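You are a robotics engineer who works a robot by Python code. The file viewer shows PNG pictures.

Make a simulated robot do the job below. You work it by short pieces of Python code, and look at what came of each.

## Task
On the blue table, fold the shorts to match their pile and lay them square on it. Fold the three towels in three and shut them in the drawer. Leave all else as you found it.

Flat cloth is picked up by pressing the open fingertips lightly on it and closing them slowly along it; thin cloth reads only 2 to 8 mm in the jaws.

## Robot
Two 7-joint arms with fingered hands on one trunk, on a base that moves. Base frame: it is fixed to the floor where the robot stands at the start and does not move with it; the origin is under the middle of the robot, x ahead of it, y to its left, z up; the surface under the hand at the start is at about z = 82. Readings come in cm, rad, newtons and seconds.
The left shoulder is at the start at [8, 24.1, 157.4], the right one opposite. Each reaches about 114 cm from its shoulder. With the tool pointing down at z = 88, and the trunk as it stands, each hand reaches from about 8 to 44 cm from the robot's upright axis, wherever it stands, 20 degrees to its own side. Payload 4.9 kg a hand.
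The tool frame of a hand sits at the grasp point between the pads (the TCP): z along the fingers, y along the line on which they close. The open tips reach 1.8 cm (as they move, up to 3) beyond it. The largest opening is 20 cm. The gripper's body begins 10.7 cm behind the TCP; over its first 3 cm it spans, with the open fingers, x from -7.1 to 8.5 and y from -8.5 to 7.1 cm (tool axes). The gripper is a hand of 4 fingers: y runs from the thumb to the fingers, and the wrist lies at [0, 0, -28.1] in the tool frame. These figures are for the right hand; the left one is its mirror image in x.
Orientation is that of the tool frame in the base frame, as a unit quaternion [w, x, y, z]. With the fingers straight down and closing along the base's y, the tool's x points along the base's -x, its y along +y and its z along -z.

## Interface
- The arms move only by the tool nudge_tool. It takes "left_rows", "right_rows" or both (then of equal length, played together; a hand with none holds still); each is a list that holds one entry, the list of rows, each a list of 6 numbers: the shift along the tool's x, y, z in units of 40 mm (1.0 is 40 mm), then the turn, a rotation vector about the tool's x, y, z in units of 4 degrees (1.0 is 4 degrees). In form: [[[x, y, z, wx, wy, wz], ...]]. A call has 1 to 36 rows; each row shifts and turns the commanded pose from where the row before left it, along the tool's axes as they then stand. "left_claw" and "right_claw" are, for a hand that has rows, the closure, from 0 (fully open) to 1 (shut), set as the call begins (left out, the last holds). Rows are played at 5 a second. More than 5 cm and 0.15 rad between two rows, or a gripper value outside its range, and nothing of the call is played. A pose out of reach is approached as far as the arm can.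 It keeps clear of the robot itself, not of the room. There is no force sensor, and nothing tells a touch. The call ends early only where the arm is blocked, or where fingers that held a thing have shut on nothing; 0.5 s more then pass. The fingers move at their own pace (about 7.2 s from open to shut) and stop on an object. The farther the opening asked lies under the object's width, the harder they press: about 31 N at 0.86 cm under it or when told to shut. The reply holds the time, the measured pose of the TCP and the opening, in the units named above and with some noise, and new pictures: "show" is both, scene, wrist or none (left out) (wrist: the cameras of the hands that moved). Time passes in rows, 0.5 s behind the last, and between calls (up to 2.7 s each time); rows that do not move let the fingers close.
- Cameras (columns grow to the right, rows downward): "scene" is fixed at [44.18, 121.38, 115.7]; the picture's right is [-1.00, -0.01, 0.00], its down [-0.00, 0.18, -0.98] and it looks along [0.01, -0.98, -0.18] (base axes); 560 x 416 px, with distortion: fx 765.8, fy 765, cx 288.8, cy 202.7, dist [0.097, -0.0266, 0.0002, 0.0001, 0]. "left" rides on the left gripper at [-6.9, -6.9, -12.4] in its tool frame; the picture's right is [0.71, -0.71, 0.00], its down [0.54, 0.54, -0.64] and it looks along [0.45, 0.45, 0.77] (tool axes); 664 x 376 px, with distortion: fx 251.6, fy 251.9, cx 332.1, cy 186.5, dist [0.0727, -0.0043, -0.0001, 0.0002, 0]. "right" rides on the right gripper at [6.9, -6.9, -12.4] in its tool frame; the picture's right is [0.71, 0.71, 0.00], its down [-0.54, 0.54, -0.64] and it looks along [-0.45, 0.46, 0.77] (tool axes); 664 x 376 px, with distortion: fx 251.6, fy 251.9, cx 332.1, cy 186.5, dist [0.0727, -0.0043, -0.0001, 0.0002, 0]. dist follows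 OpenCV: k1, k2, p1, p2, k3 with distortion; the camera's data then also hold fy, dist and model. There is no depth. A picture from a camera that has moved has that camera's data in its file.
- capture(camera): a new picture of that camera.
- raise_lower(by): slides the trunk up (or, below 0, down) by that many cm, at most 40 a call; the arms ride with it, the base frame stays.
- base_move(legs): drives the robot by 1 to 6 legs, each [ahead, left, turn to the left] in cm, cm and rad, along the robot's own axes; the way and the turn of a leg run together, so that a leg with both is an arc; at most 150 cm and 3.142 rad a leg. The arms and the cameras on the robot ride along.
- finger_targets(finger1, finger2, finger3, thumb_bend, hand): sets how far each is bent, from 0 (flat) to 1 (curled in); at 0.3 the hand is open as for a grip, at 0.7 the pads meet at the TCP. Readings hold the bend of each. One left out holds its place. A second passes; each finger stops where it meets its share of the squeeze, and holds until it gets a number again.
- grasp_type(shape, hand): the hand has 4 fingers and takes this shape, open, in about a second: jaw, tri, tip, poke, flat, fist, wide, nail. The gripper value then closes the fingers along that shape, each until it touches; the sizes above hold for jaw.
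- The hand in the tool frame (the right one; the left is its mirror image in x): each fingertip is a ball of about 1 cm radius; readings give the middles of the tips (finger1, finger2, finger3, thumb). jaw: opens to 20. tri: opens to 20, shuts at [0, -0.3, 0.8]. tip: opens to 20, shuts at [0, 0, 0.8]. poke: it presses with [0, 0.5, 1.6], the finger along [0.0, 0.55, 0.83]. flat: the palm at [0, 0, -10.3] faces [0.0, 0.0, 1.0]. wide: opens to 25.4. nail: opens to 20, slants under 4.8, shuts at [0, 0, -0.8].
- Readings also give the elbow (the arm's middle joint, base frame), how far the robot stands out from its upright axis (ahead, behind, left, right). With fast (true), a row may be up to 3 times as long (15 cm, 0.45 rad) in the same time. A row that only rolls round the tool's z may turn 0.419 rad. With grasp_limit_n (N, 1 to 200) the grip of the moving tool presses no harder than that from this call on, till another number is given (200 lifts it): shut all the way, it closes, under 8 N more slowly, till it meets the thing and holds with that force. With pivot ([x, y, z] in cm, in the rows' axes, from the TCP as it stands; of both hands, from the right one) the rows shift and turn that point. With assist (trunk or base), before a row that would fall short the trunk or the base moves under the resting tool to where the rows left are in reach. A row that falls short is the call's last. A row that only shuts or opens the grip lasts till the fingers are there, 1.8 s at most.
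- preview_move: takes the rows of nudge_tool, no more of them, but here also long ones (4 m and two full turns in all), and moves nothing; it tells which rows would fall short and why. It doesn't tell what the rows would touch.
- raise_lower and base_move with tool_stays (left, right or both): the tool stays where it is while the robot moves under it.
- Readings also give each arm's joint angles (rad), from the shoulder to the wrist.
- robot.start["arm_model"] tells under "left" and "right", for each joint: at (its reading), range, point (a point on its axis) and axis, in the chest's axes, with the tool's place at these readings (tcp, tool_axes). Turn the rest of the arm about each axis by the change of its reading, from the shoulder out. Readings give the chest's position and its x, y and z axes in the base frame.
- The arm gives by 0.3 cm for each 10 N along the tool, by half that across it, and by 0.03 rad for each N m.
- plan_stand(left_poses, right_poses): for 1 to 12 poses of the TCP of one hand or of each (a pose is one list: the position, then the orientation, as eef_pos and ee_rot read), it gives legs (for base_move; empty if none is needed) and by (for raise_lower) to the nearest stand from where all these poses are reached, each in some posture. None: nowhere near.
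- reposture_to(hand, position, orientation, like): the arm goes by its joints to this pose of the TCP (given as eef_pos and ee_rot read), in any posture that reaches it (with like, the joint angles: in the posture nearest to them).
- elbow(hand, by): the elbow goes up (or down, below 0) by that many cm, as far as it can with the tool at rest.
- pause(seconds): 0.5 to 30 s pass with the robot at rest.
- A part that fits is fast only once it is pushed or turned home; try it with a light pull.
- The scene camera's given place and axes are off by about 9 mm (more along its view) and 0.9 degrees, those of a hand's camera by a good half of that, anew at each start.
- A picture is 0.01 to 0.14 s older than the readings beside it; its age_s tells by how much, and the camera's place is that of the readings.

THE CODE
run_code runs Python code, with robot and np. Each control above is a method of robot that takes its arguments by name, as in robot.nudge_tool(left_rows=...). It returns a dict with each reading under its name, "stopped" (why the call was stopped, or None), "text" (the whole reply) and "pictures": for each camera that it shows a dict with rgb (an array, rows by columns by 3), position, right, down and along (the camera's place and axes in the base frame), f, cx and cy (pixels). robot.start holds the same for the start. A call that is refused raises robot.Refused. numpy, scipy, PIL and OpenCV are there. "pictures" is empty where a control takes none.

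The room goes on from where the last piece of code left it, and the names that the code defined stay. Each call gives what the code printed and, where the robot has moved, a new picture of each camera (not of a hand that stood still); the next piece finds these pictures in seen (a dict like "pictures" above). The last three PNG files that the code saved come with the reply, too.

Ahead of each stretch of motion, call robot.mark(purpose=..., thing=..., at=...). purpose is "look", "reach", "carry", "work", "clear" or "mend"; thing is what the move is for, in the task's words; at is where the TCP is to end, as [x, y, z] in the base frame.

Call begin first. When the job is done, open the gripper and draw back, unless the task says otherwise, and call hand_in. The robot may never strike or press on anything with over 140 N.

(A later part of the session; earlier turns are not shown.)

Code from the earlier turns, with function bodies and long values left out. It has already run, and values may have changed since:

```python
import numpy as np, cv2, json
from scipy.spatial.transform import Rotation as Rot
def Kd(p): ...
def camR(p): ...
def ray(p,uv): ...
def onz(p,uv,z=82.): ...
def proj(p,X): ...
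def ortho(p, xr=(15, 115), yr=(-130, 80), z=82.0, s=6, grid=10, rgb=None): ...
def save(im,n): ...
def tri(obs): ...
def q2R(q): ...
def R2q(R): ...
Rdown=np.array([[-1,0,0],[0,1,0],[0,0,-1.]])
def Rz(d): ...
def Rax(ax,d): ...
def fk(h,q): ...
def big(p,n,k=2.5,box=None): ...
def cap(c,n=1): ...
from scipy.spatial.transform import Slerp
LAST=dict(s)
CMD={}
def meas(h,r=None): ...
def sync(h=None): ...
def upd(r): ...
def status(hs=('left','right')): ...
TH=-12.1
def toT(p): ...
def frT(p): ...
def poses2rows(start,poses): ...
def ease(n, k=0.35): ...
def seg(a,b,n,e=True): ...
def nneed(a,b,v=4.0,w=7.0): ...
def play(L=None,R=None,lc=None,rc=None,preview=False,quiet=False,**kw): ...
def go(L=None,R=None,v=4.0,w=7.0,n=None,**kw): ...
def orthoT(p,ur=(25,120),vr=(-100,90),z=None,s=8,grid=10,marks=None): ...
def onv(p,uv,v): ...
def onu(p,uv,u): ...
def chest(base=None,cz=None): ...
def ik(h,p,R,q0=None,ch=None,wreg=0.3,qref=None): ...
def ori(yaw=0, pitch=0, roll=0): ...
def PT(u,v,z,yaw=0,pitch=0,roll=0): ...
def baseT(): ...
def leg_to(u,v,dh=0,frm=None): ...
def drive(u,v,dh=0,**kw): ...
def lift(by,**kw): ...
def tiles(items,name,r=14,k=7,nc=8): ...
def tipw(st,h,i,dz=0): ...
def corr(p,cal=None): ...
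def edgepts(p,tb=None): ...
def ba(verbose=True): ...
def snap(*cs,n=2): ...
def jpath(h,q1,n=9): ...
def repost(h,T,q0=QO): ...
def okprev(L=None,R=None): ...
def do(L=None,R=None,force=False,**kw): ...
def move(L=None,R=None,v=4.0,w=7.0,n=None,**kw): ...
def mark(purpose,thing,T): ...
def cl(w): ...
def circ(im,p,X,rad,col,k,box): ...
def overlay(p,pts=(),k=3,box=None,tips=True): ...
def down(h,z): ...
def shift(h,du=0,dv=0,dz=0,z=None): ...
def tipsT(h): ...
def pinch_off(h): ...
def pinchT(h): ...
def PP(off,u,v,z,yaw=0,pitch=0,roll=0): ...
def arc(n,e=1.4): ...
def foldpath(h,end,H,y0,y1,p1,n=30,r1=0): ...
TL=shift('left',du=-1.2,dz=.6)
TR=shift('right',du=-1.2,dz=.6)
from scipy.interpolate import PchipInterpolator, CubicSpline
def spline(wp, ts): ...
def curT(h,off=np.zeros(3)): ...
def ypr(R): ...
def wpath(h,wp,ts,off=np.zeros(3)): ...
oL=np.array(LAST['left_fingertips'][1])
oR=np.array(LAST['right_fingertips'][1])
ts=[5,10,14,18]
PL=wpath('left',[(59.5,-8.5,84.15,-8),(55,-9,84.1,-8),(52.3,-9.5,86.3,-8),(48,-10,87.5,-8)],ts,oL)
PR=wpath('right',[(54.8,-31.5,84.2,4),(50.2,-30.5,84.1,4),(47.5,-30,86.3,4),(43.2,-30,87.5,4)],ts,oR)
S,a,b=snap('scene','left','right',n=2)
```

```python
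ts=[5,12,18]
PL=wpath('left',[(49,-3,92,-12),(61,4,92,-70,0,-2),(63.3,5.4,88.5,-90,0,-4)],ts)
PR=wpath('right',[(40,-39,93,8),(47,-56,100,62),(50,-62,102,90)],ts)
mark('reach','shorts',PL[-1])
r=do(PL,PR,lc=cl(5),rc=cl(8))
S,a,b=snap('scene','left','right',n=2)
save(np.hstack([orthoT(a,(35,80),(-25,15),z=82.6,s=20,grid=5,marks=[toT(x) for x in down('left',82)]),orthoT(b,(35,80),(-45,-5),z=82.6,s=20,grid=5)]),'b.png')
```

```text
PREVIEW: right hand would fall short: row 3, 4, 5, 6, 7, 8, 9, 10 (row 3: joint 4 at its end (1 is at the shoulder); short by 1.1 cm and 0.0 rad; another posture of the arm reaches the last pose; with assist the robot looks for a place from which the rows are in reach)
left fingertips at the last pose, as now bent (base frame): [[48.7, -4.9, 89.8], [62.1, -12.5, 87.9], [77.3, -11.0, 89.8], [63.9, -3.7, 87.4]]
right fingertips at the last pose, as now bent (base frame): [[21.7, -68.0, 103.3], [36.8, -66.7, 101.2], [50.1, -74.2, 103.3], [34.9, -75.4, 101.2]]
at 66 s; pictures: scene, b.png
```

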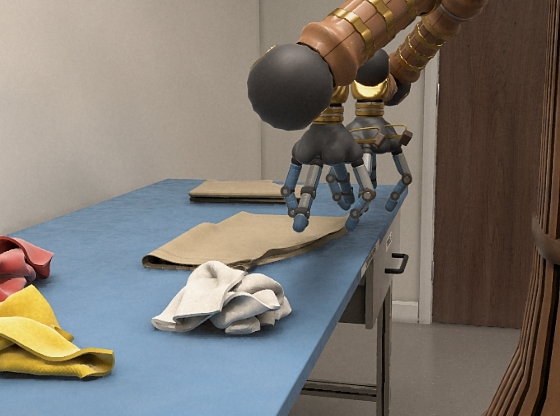

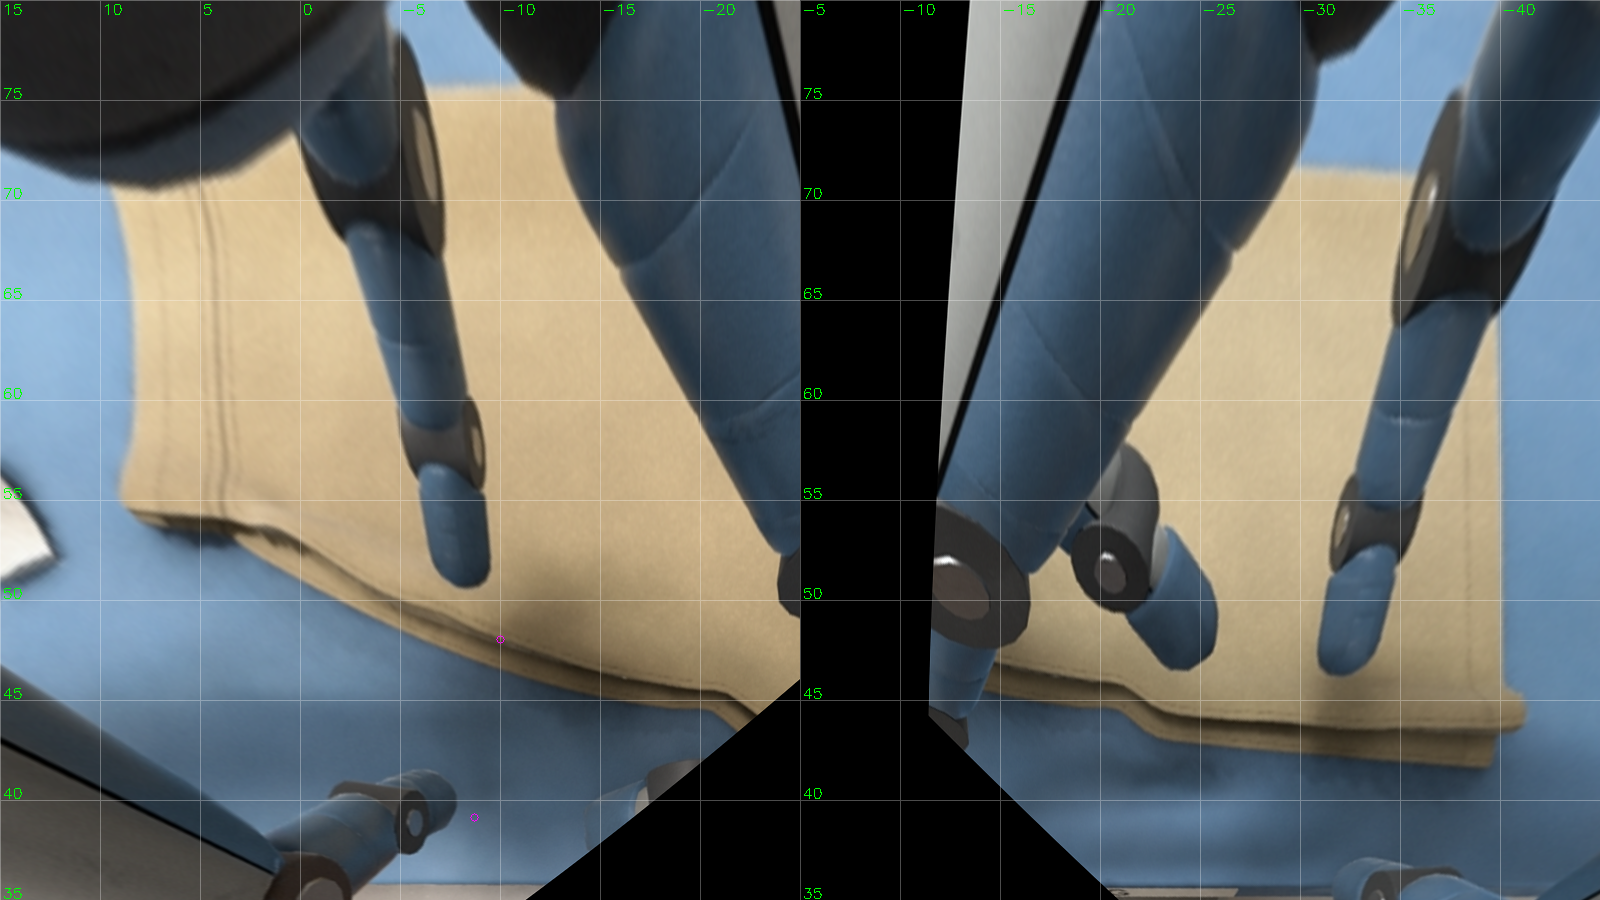

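```python
ts=[5,12,18]
PL=wpath('left',[(52,-3,92,-12),(61,4,92,-70,0,-2),(63.3,5.4,88.5,-90,0,-4)],ts)
PR=wpath('right',[(44.5,-39,90,8),(52,-57,97,62),(53,-64,101,90)],ts)
r=do(PL,PR,lc=cl(5),rc=cl(8))
if r:
    S,a,b=snap('scene','left','right',n=2)
    save(np.hstack([orthoT(a,(35,80),(-25,15),z=82.6,s=20,grid=5,marks=[toT(x) for x in down('left',82)]),orthoT(b,(35,80),(-45,-5),z=82.6,s=20,grid=5)]),'b.png')
```

```text
Traceback (most recent call last):
  File "code29", line 5, in <module>
    r=do(PL,PR,lc=cl(5),rc=cl(8))
  File "code19", line 9, in do
    if okprev(L,R) or force: return play(L,R,**kw)
                                    ~~~~^^^^^^^^^^
  File "code5", line 45, in play
    assert np.linalg.norm(A[:,:3],axis=1).max()*4<=5.0 and np.radians(np.linalg.norm(A[:,3:],axis=1).max()*4)<=0.15,(h,np.linalg.norm(A[:,:3],axis=1).max()*4,np.linalg.norm(A[:,3:],axis=1).max()*4)
           ^^^^^^^^^^^^^^^^^^^^^^^^^^^^^^^^^^^^^^^^^^^^^^^^^^^^^^^^^^^^^^^^^^^^^^^^^^^^^^^^^^^^^^^^^^^^^^^^^^^^^^^^
AssertionError: ('left', np.float64(2.5003012084006255), np.float64(10.856277212572236))
at 66 s; pictures: scene
```

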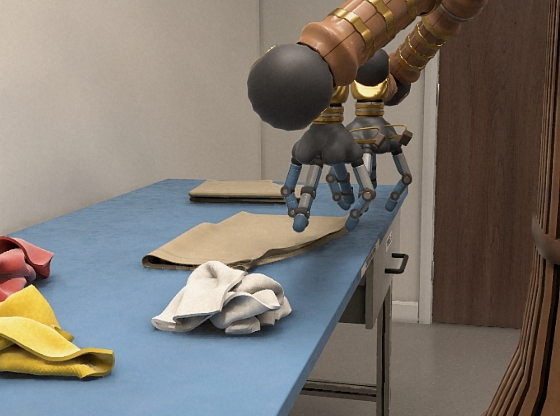

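```python
def retime(L,R,vmax=4.6,wmax=8.0):
    n=max(len(L or []),len(R or [])); P={h:[CMD[h]]+list(ps)+[ps[-1]]*(n-len(ps)) for h,ps in(('left',L),('right',R)) if ps}
    c=np.ones(n)
    for ps in P.values():
        for i in range(n): c[i]=max(c[i],np.linalg.norm(ps[i+1][0]-ps[i][0])/vmax,np.degrees(Rot.from_matrix(ps[i][1].T@ps[i+1][1]).magnitude())/wmax)
    if c.max()<=1: return L,R
    T=np.r_[0,np.cumsum(c)]; m=int(np.ceil(T[-1])); x=np.interp(np.arange(1,m+1)*T[-1]/m,T,np.arange(n+1)); out={}
    for h,ps in P.items():
        sl=Slerp(np.arange(n+1),Rot.from_matrix([p[1] for p in ps])); X=np.array([p[0] for p in ps])
        out[h]=[(np.array([np.interp(t,np.arange(n+1),X[:,k]) for k in range(3)]),sl(min(t,n)).as_matrix()) for t in x]
    return out.get('left'),out.get('right')
def do(L=None,R=None,force=False,**kw):
    if not kw.get('fast'): L,R=retime(L,R)
    if okprev(L,R) or force: return play(L,R,**kw)
r=do(PL,PR,lc=cl(5),rc=cl(8))
if r:
    S,a,b=snap('scene','left','right',n=2)
    save(np.hstack([orthoT(a,(35,80),(-25,15),z=82.6,s=20,grid=5,marks=[toT(x) for x in down('left',82)]),orthoT(b,(35,80),(-45,-5),z=82.6,s=20,grid=5)]),'b.png')
```

```text
left pos [62.93 -8.08 88.48] T [63.23  5.29 88.48] err [-0.1  -0.09 -0.02] rot err deg 0.1 w 4.95 q [1.049, 1.377, -1.96, 2.028, 1.248, -1.258, -0.517] elbow [47.8, 30.7, 128.3]
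right pos [ 38.3  -73.75 100.98] T [ 52.91 -64.08 100.98] err [-0.11 -0.06 -0.02] rot err deg 0.2 w 8.0 q [1.501, 1.721, -1.906, 2.283, 1.461, -1.218, -0.799] elbow [3.0, -90.6, 143.8]
t 70.2 stopped None base [2.46, -21.07, -0.211] chest [3.21, -21.05, 138.48]
at 70 s; pictures: scene, right, left, b.png
```

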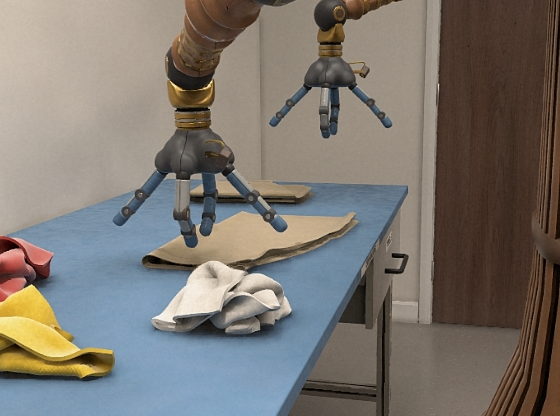

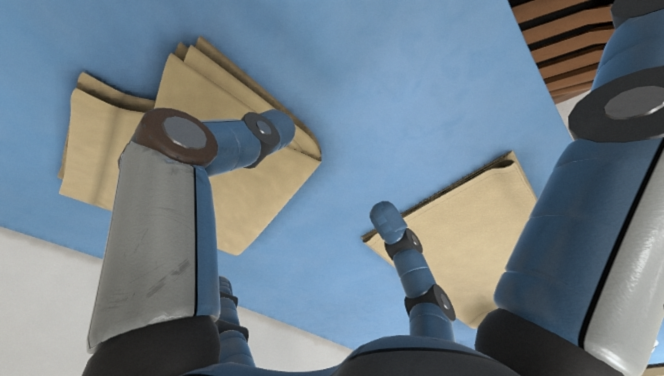

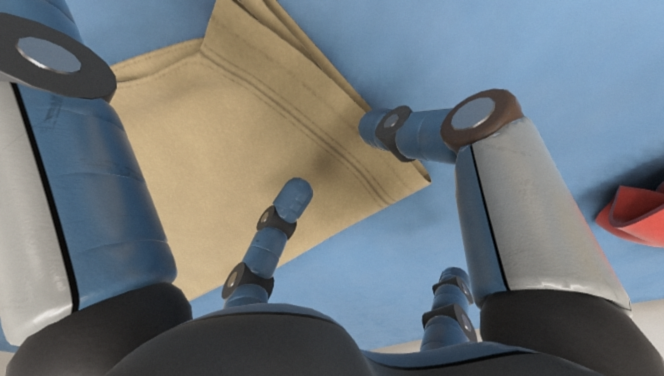

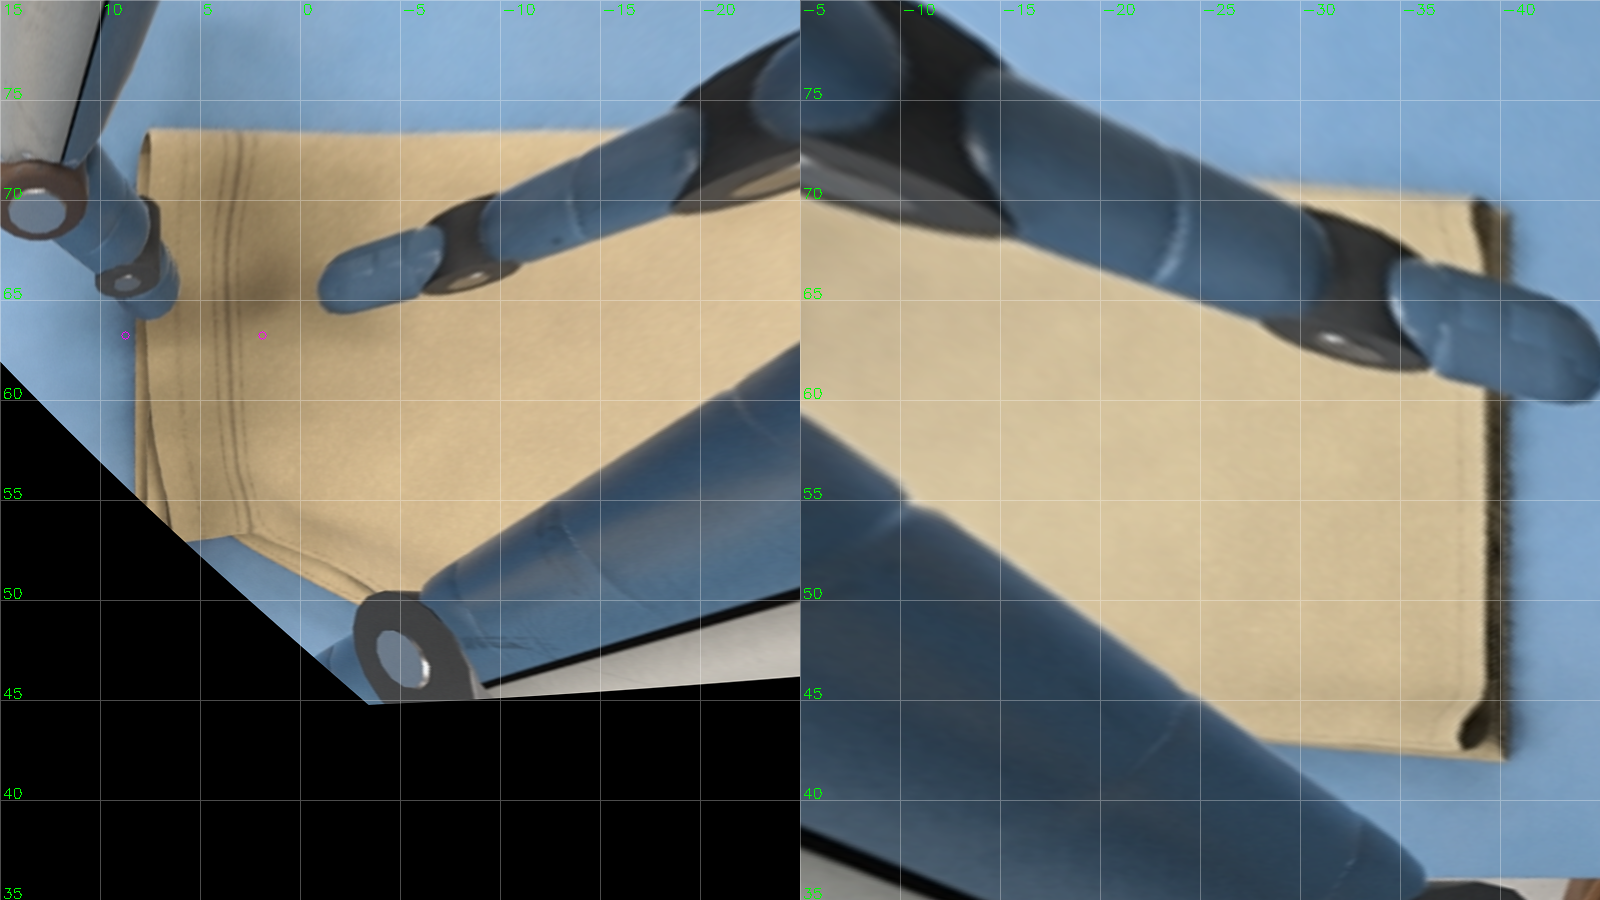

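```python
T=PT(63.3,5.7,83.9,-90,0,-4)
mark('reach','shorts',T)
r=move(T,None,n=6)
print(tipsT('left'),LAST['left_fingertips'])
T2=PT(63.3,5.7,83.75,-90,0,-4)
r=play(seg(CMD['left'],T2,11),None,lc=1)
print(tipsT('left'),LAST['left_fingertips'])
S,a=snap('scene','left',n=2)
save(overlay(a,[],4,(200,20,500,280),False),'a.png');big(S,'b.png',7,(120,160,320,300))
```

```text
left pos [63.05 -7.75 84.13] T [63.27  5.64 84.13] err [-0.04 -0.05  0.23] rot err deg 0.4 w 4.99 q [1.044, 1.321, -2.012, 1.967, 1.185, -1.223, -0.539] elbow [47.4, 30.1, 125.7]
t 71.9 stopped None base [2.46, -21.07, -0.211] chest [3.14, -21.07, 138.49]
[[63.29, 2.2, 83.51], [63.29, 8.94, 83.1]] [[-14.6, 0.06, -1.29], [0.02, 3.39, 0.83], [14.49, 0.01, -1.21], [0.01, -3.36, 0.82]]
left pos [63.06 -7.88 83.97] T [63.31  5.51 83.97] err [-0.03 -0.18  0.22] rot err deg 0.2 w 1.45 q [1.047, 1.318, -2.012, 1.965, 1.187, -1.216, -0.546] elbow [47.29, 30.2, 125.5]
t 76.8 stopped None base [2.46, -21.07, -0.211] chest [3.17, -21.09, 138.48]
[[63.27, 3.14, 83.65], [63.33, 5.29, 83.46]] [[-12.27, 0.04, 0.4], [-0.04, 2.34, 0.49], [11.56, 0.0, 0.58], [0.02, 0.19, 0.53]]
at 77 s; pictures: scene, left, a.png, b.png
```

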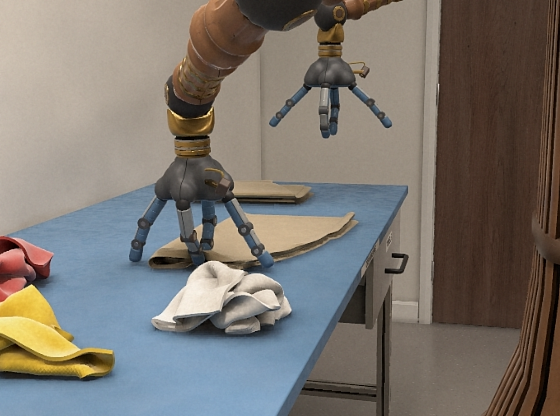

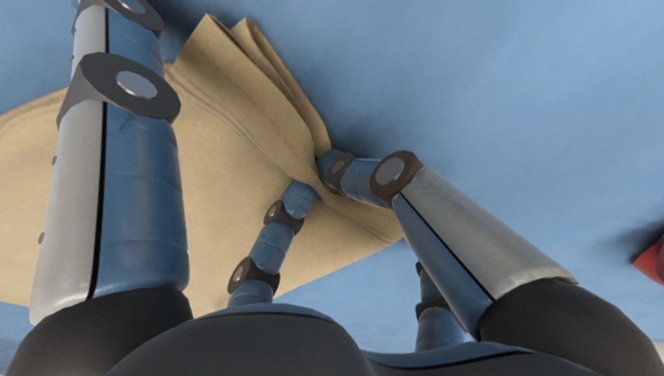

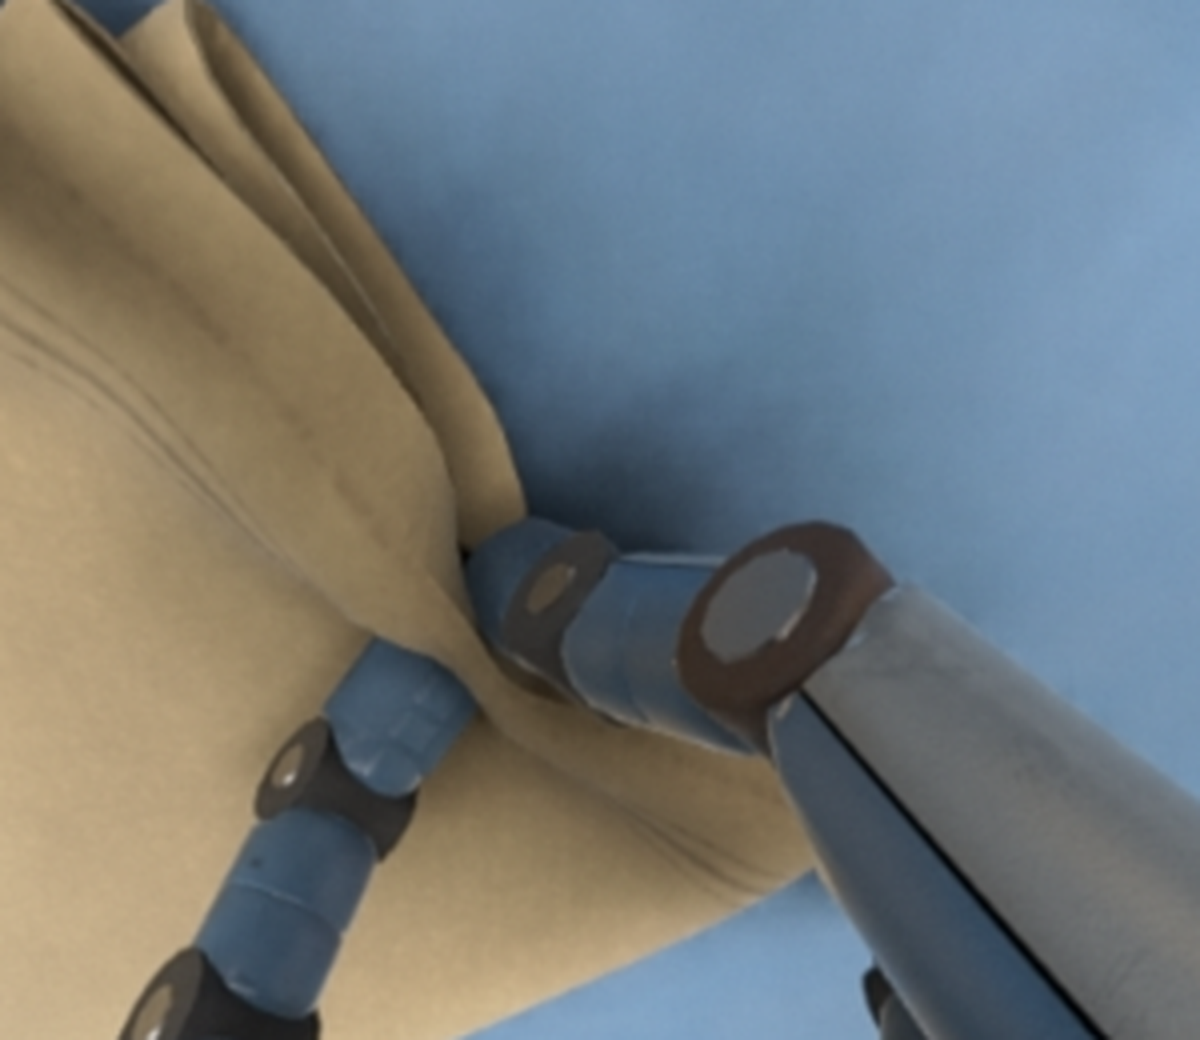

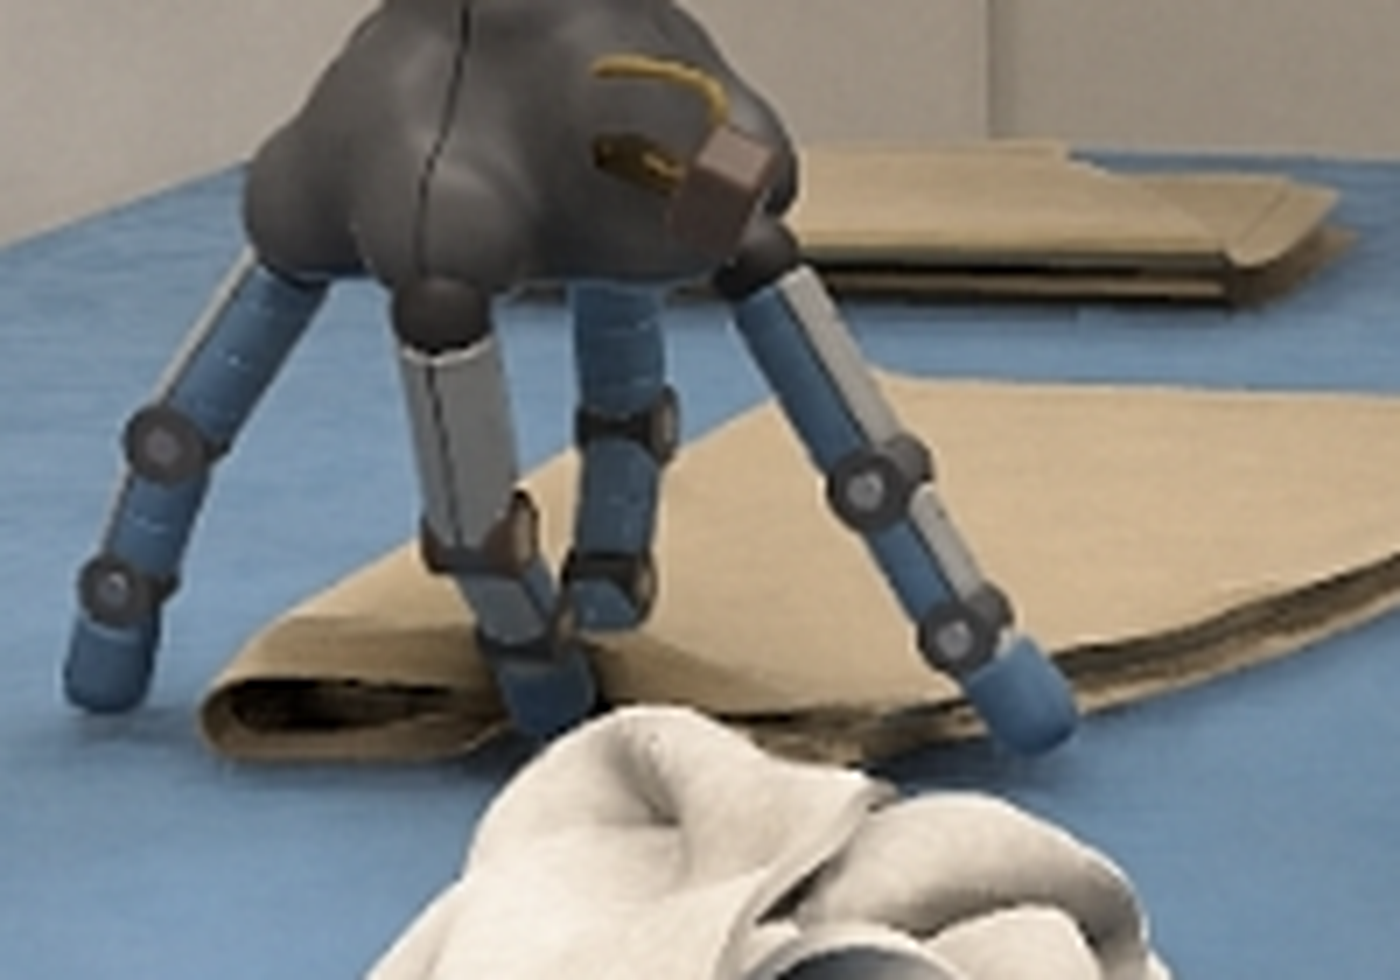

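```python
def foldpath2(h,end,H,a0,a1,n=28,e=1.4):
    off=pinch_off(h); p0=curT(h,off); f,z=arc(n,e); end=np.array(end,float);a0=np.array(a0,float);a1=np.array(a1,float)
    return [PP(off,*(p0+(end-p0)*a+[0,0,H*b]),*(a0+(a1-a0)*a)) for a,b in zip(f,z)]
PL=foldpath2('left',(63.3,-39.2,84.9),16,(-90,0,-4),(-90,0,20))
print(okprev(PL))
mark('work','shorts',PL[-1])
r=do(PL[:9])
S,a=snap('scene','left',n=2)
big(S,'b.png',7,(120,130,340,300))
```

```text
True
left pos [ 60.81 -18.08  95.42] T [63.25 -4.93 95.42] err [-0.07 -0.09  0.05] rot err deg 0.2 w 1.43 q [0.791, 1.429, -1.829, 2.075, 1.311, -1.447, -0.241] elbow [54.9, 21.7, 131.1]
t 79.2 stopped None base [2.46, -21.07, -0.211] chest [3.25, -21.1, 138.37]
at 79 s; pictures: scene, left, b.png
```

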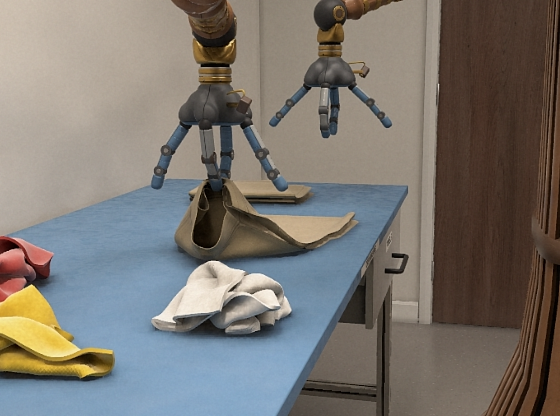

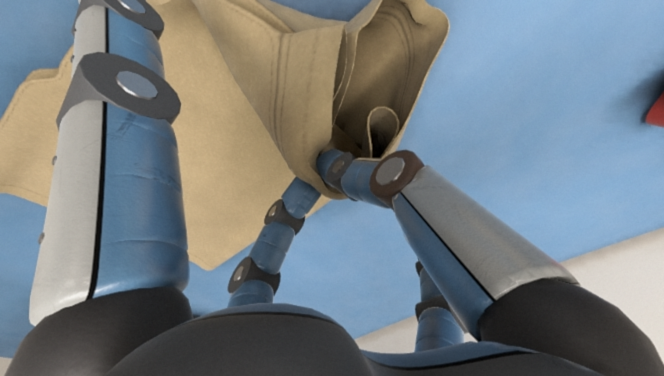

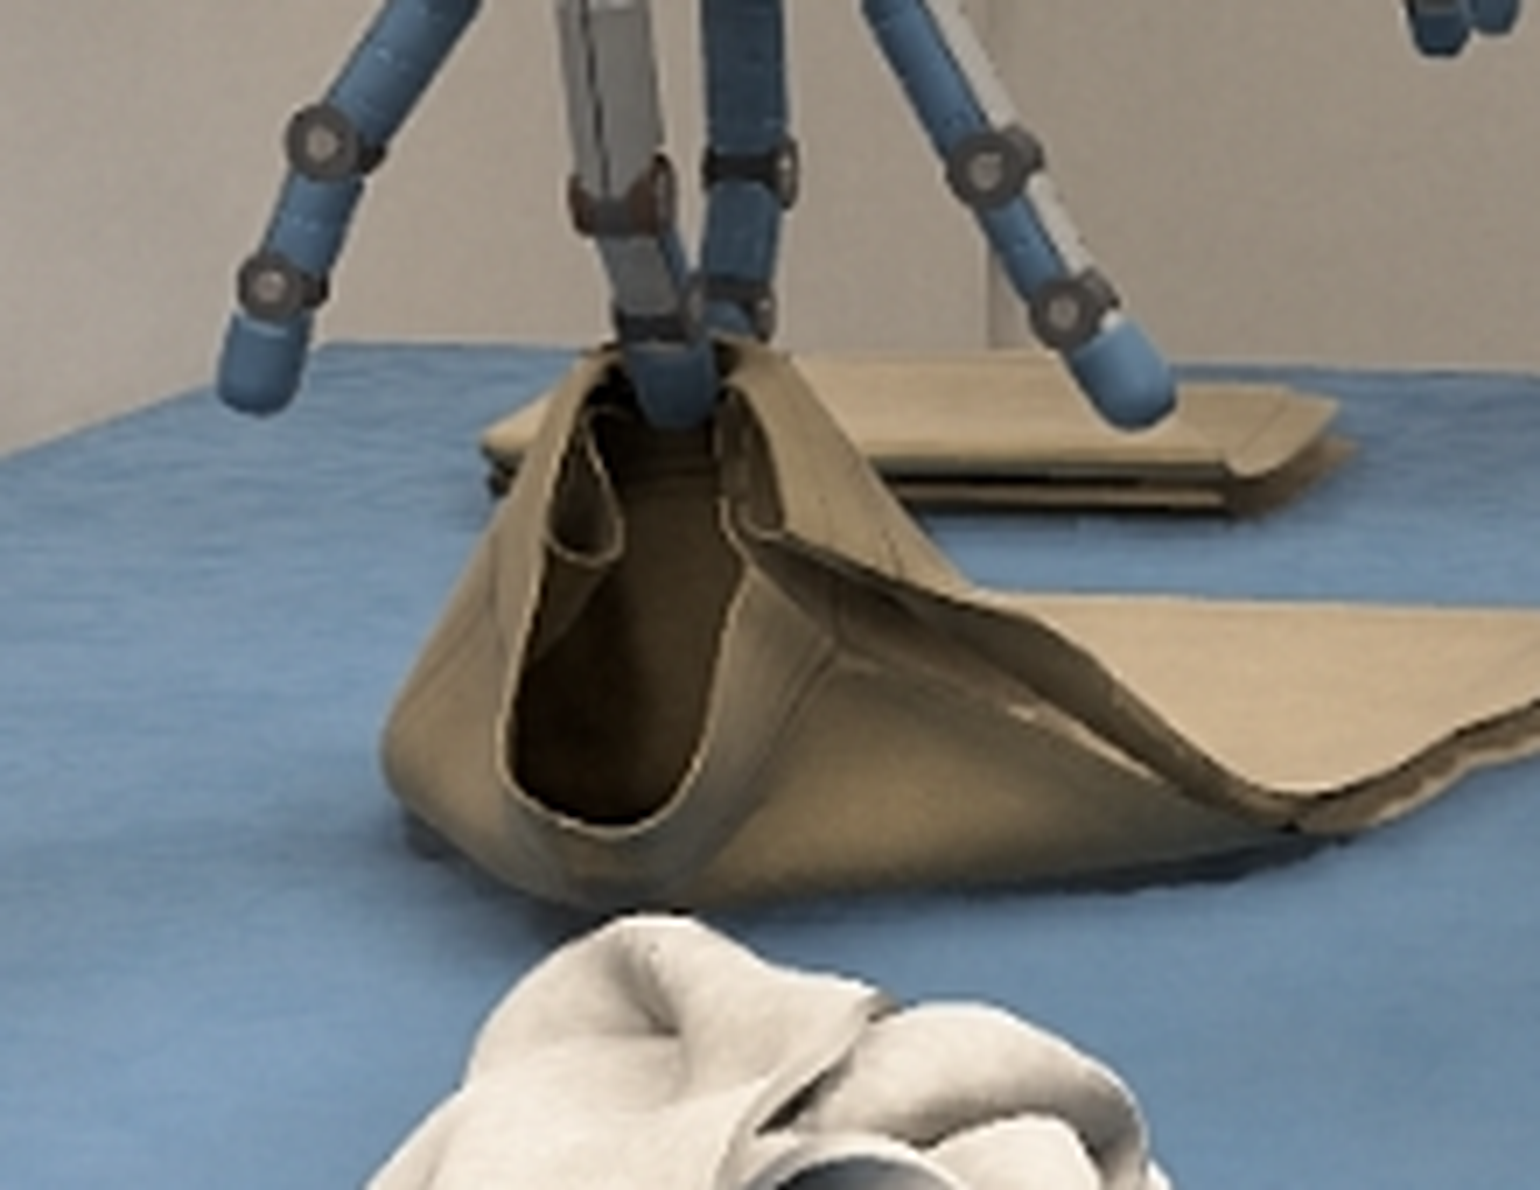

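```python
r=do(PL[9:21])
S,a,b=snap('scene','left','right',n=2)
big(S,'b.png',7,(140,130,380,300)); big(b,'a.png',4,(280,40,600,340))
```

```text
left pos [ 55.27 -44.07  93.83] T [ 63.28 -31.51  93.83] err [-0.05 -0.09 -0.03] rot err deg 0.1 w 1.4 q [0.026, 1.407, -1.778, 1.573, 1.403, -1.648, 0.014] elbow [58.2, -11.2, 130.1]
t 82.2 stopped None base [2.46, -21.07, -0.211] chest [3.24, -21.32, 138.19]
at 83 s; pictures: scene, left, b.png, a.png
```

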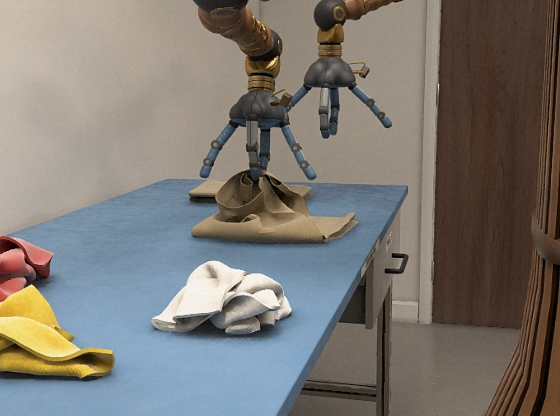

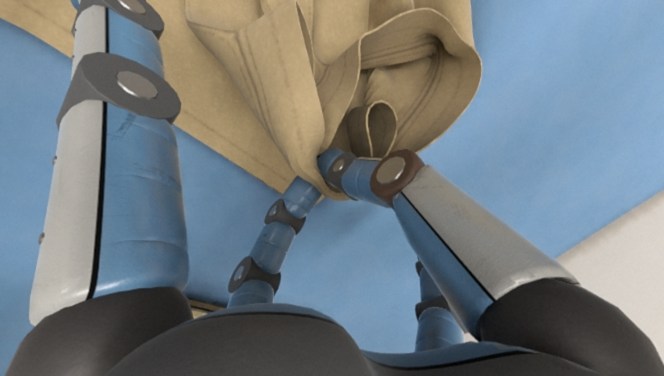

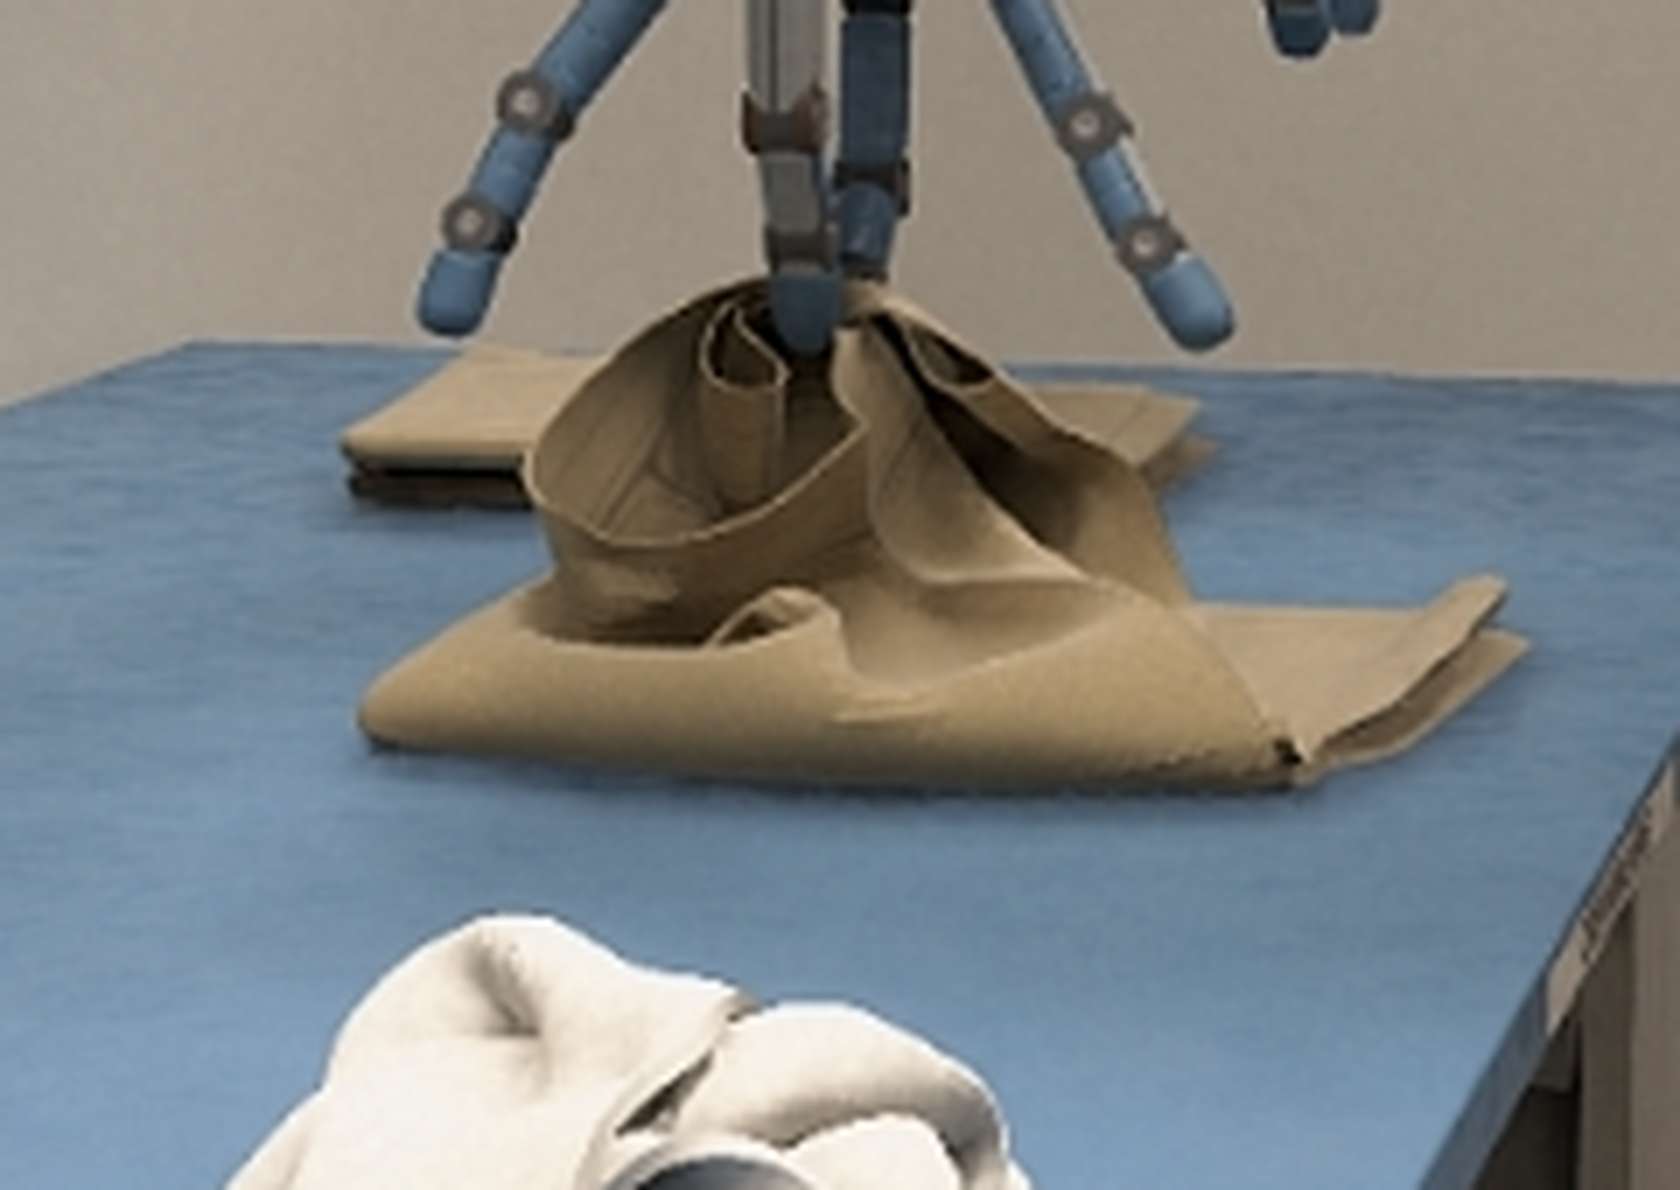

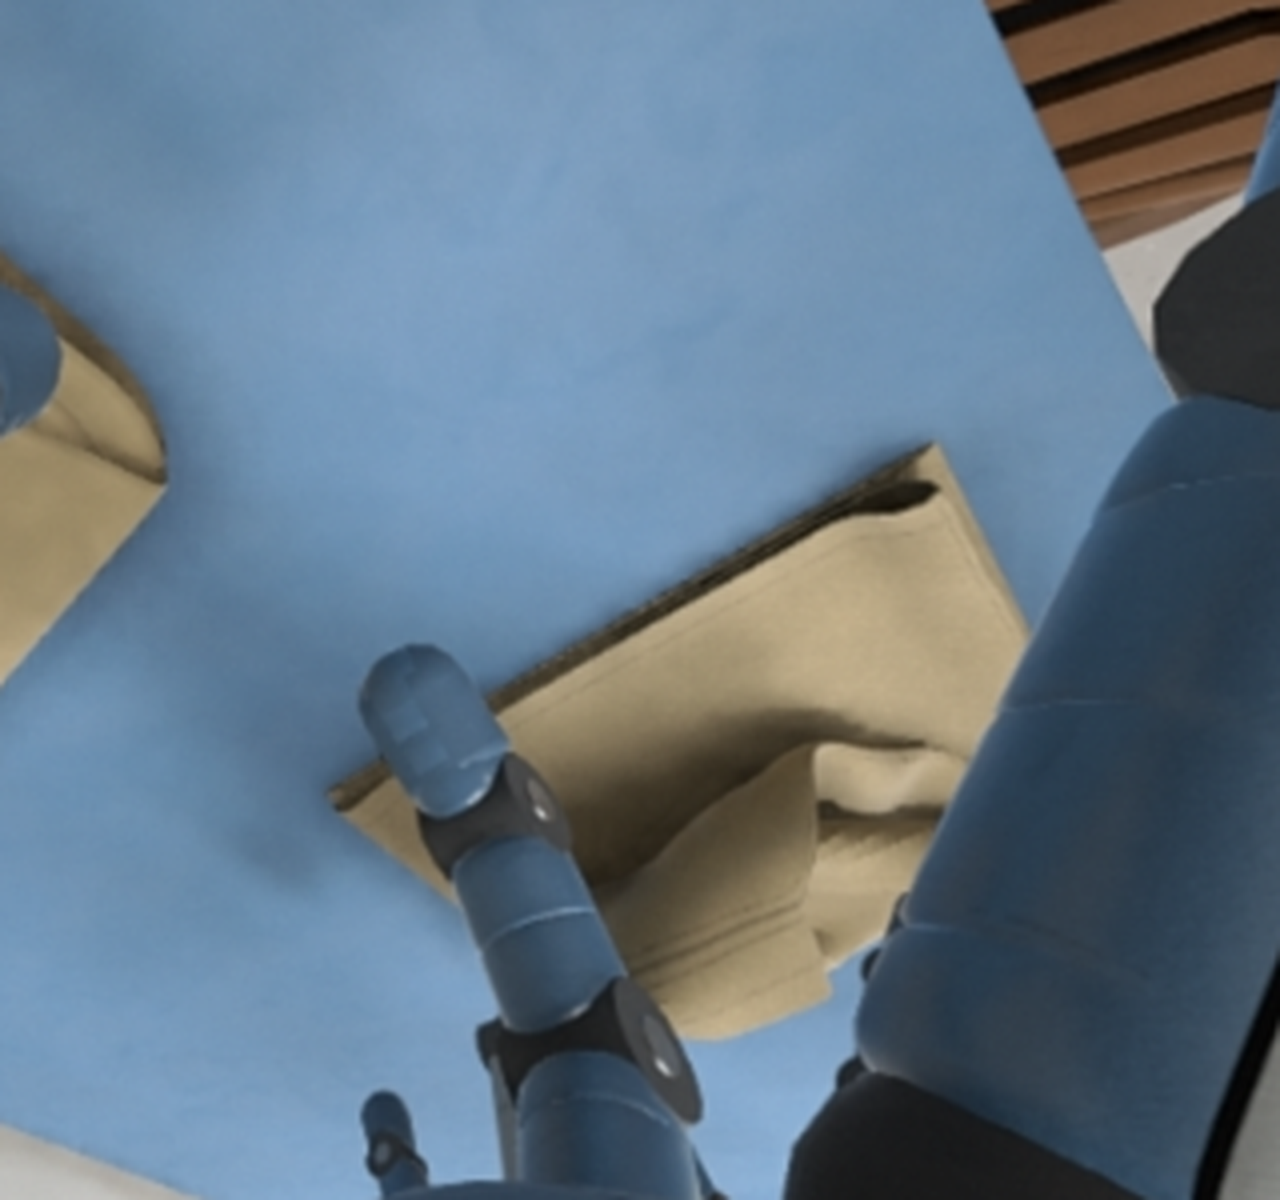

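```python
print('fold now',toT(onz(S,[(140+385/7,130+745/7),(140+830/7,130+785/7),(140+1290/7,130+790/7)],82.2)).round(1))
off=pinch_off('left'); print(curT('left',off),ypr(CMD['left'][1]))
PL=wpath('left',[(63.3,-37.5,90,-90,0,19),(63.3,-40.8,85.6,-90,0,22)],[4,9],off)
mark('work','shorts',PL[-1])
r=do(PL)
S,a,b=snap('scene','left','right',n=2)
print('fold now',)
big(S,'b.png',7,(140,130,380,300)); big(b,'a.png',4,(280,40,600,340))
```

```text
fold now [[ 72.  -16.8  82.2]
 [ 57.9 -14.4  82.2]
 [ 45.2 -16.5  82.2]]
[ 63.3334585  -32.42507534  93.01422136] [-90.          -0.          16.30040288]
left pos [ 53.56 -52.36  86.45] T [ 63.35 -39.97  86.45] err [ 0.05 -0.11 -0.1 ] rot err deg 0.3 w 1.4 q [-0.281, 1.318, -1.812, 1.147, 1.393, -1.632, -0.08] elbow [51.7, -23.0, 126.3]
t 84.9 stopped None base [2.46, -21.07, -0.211] chest [3.19, -21.46, 138.4]
fold now
at 85 s; pictures: scene, left, b.png, a.png
```

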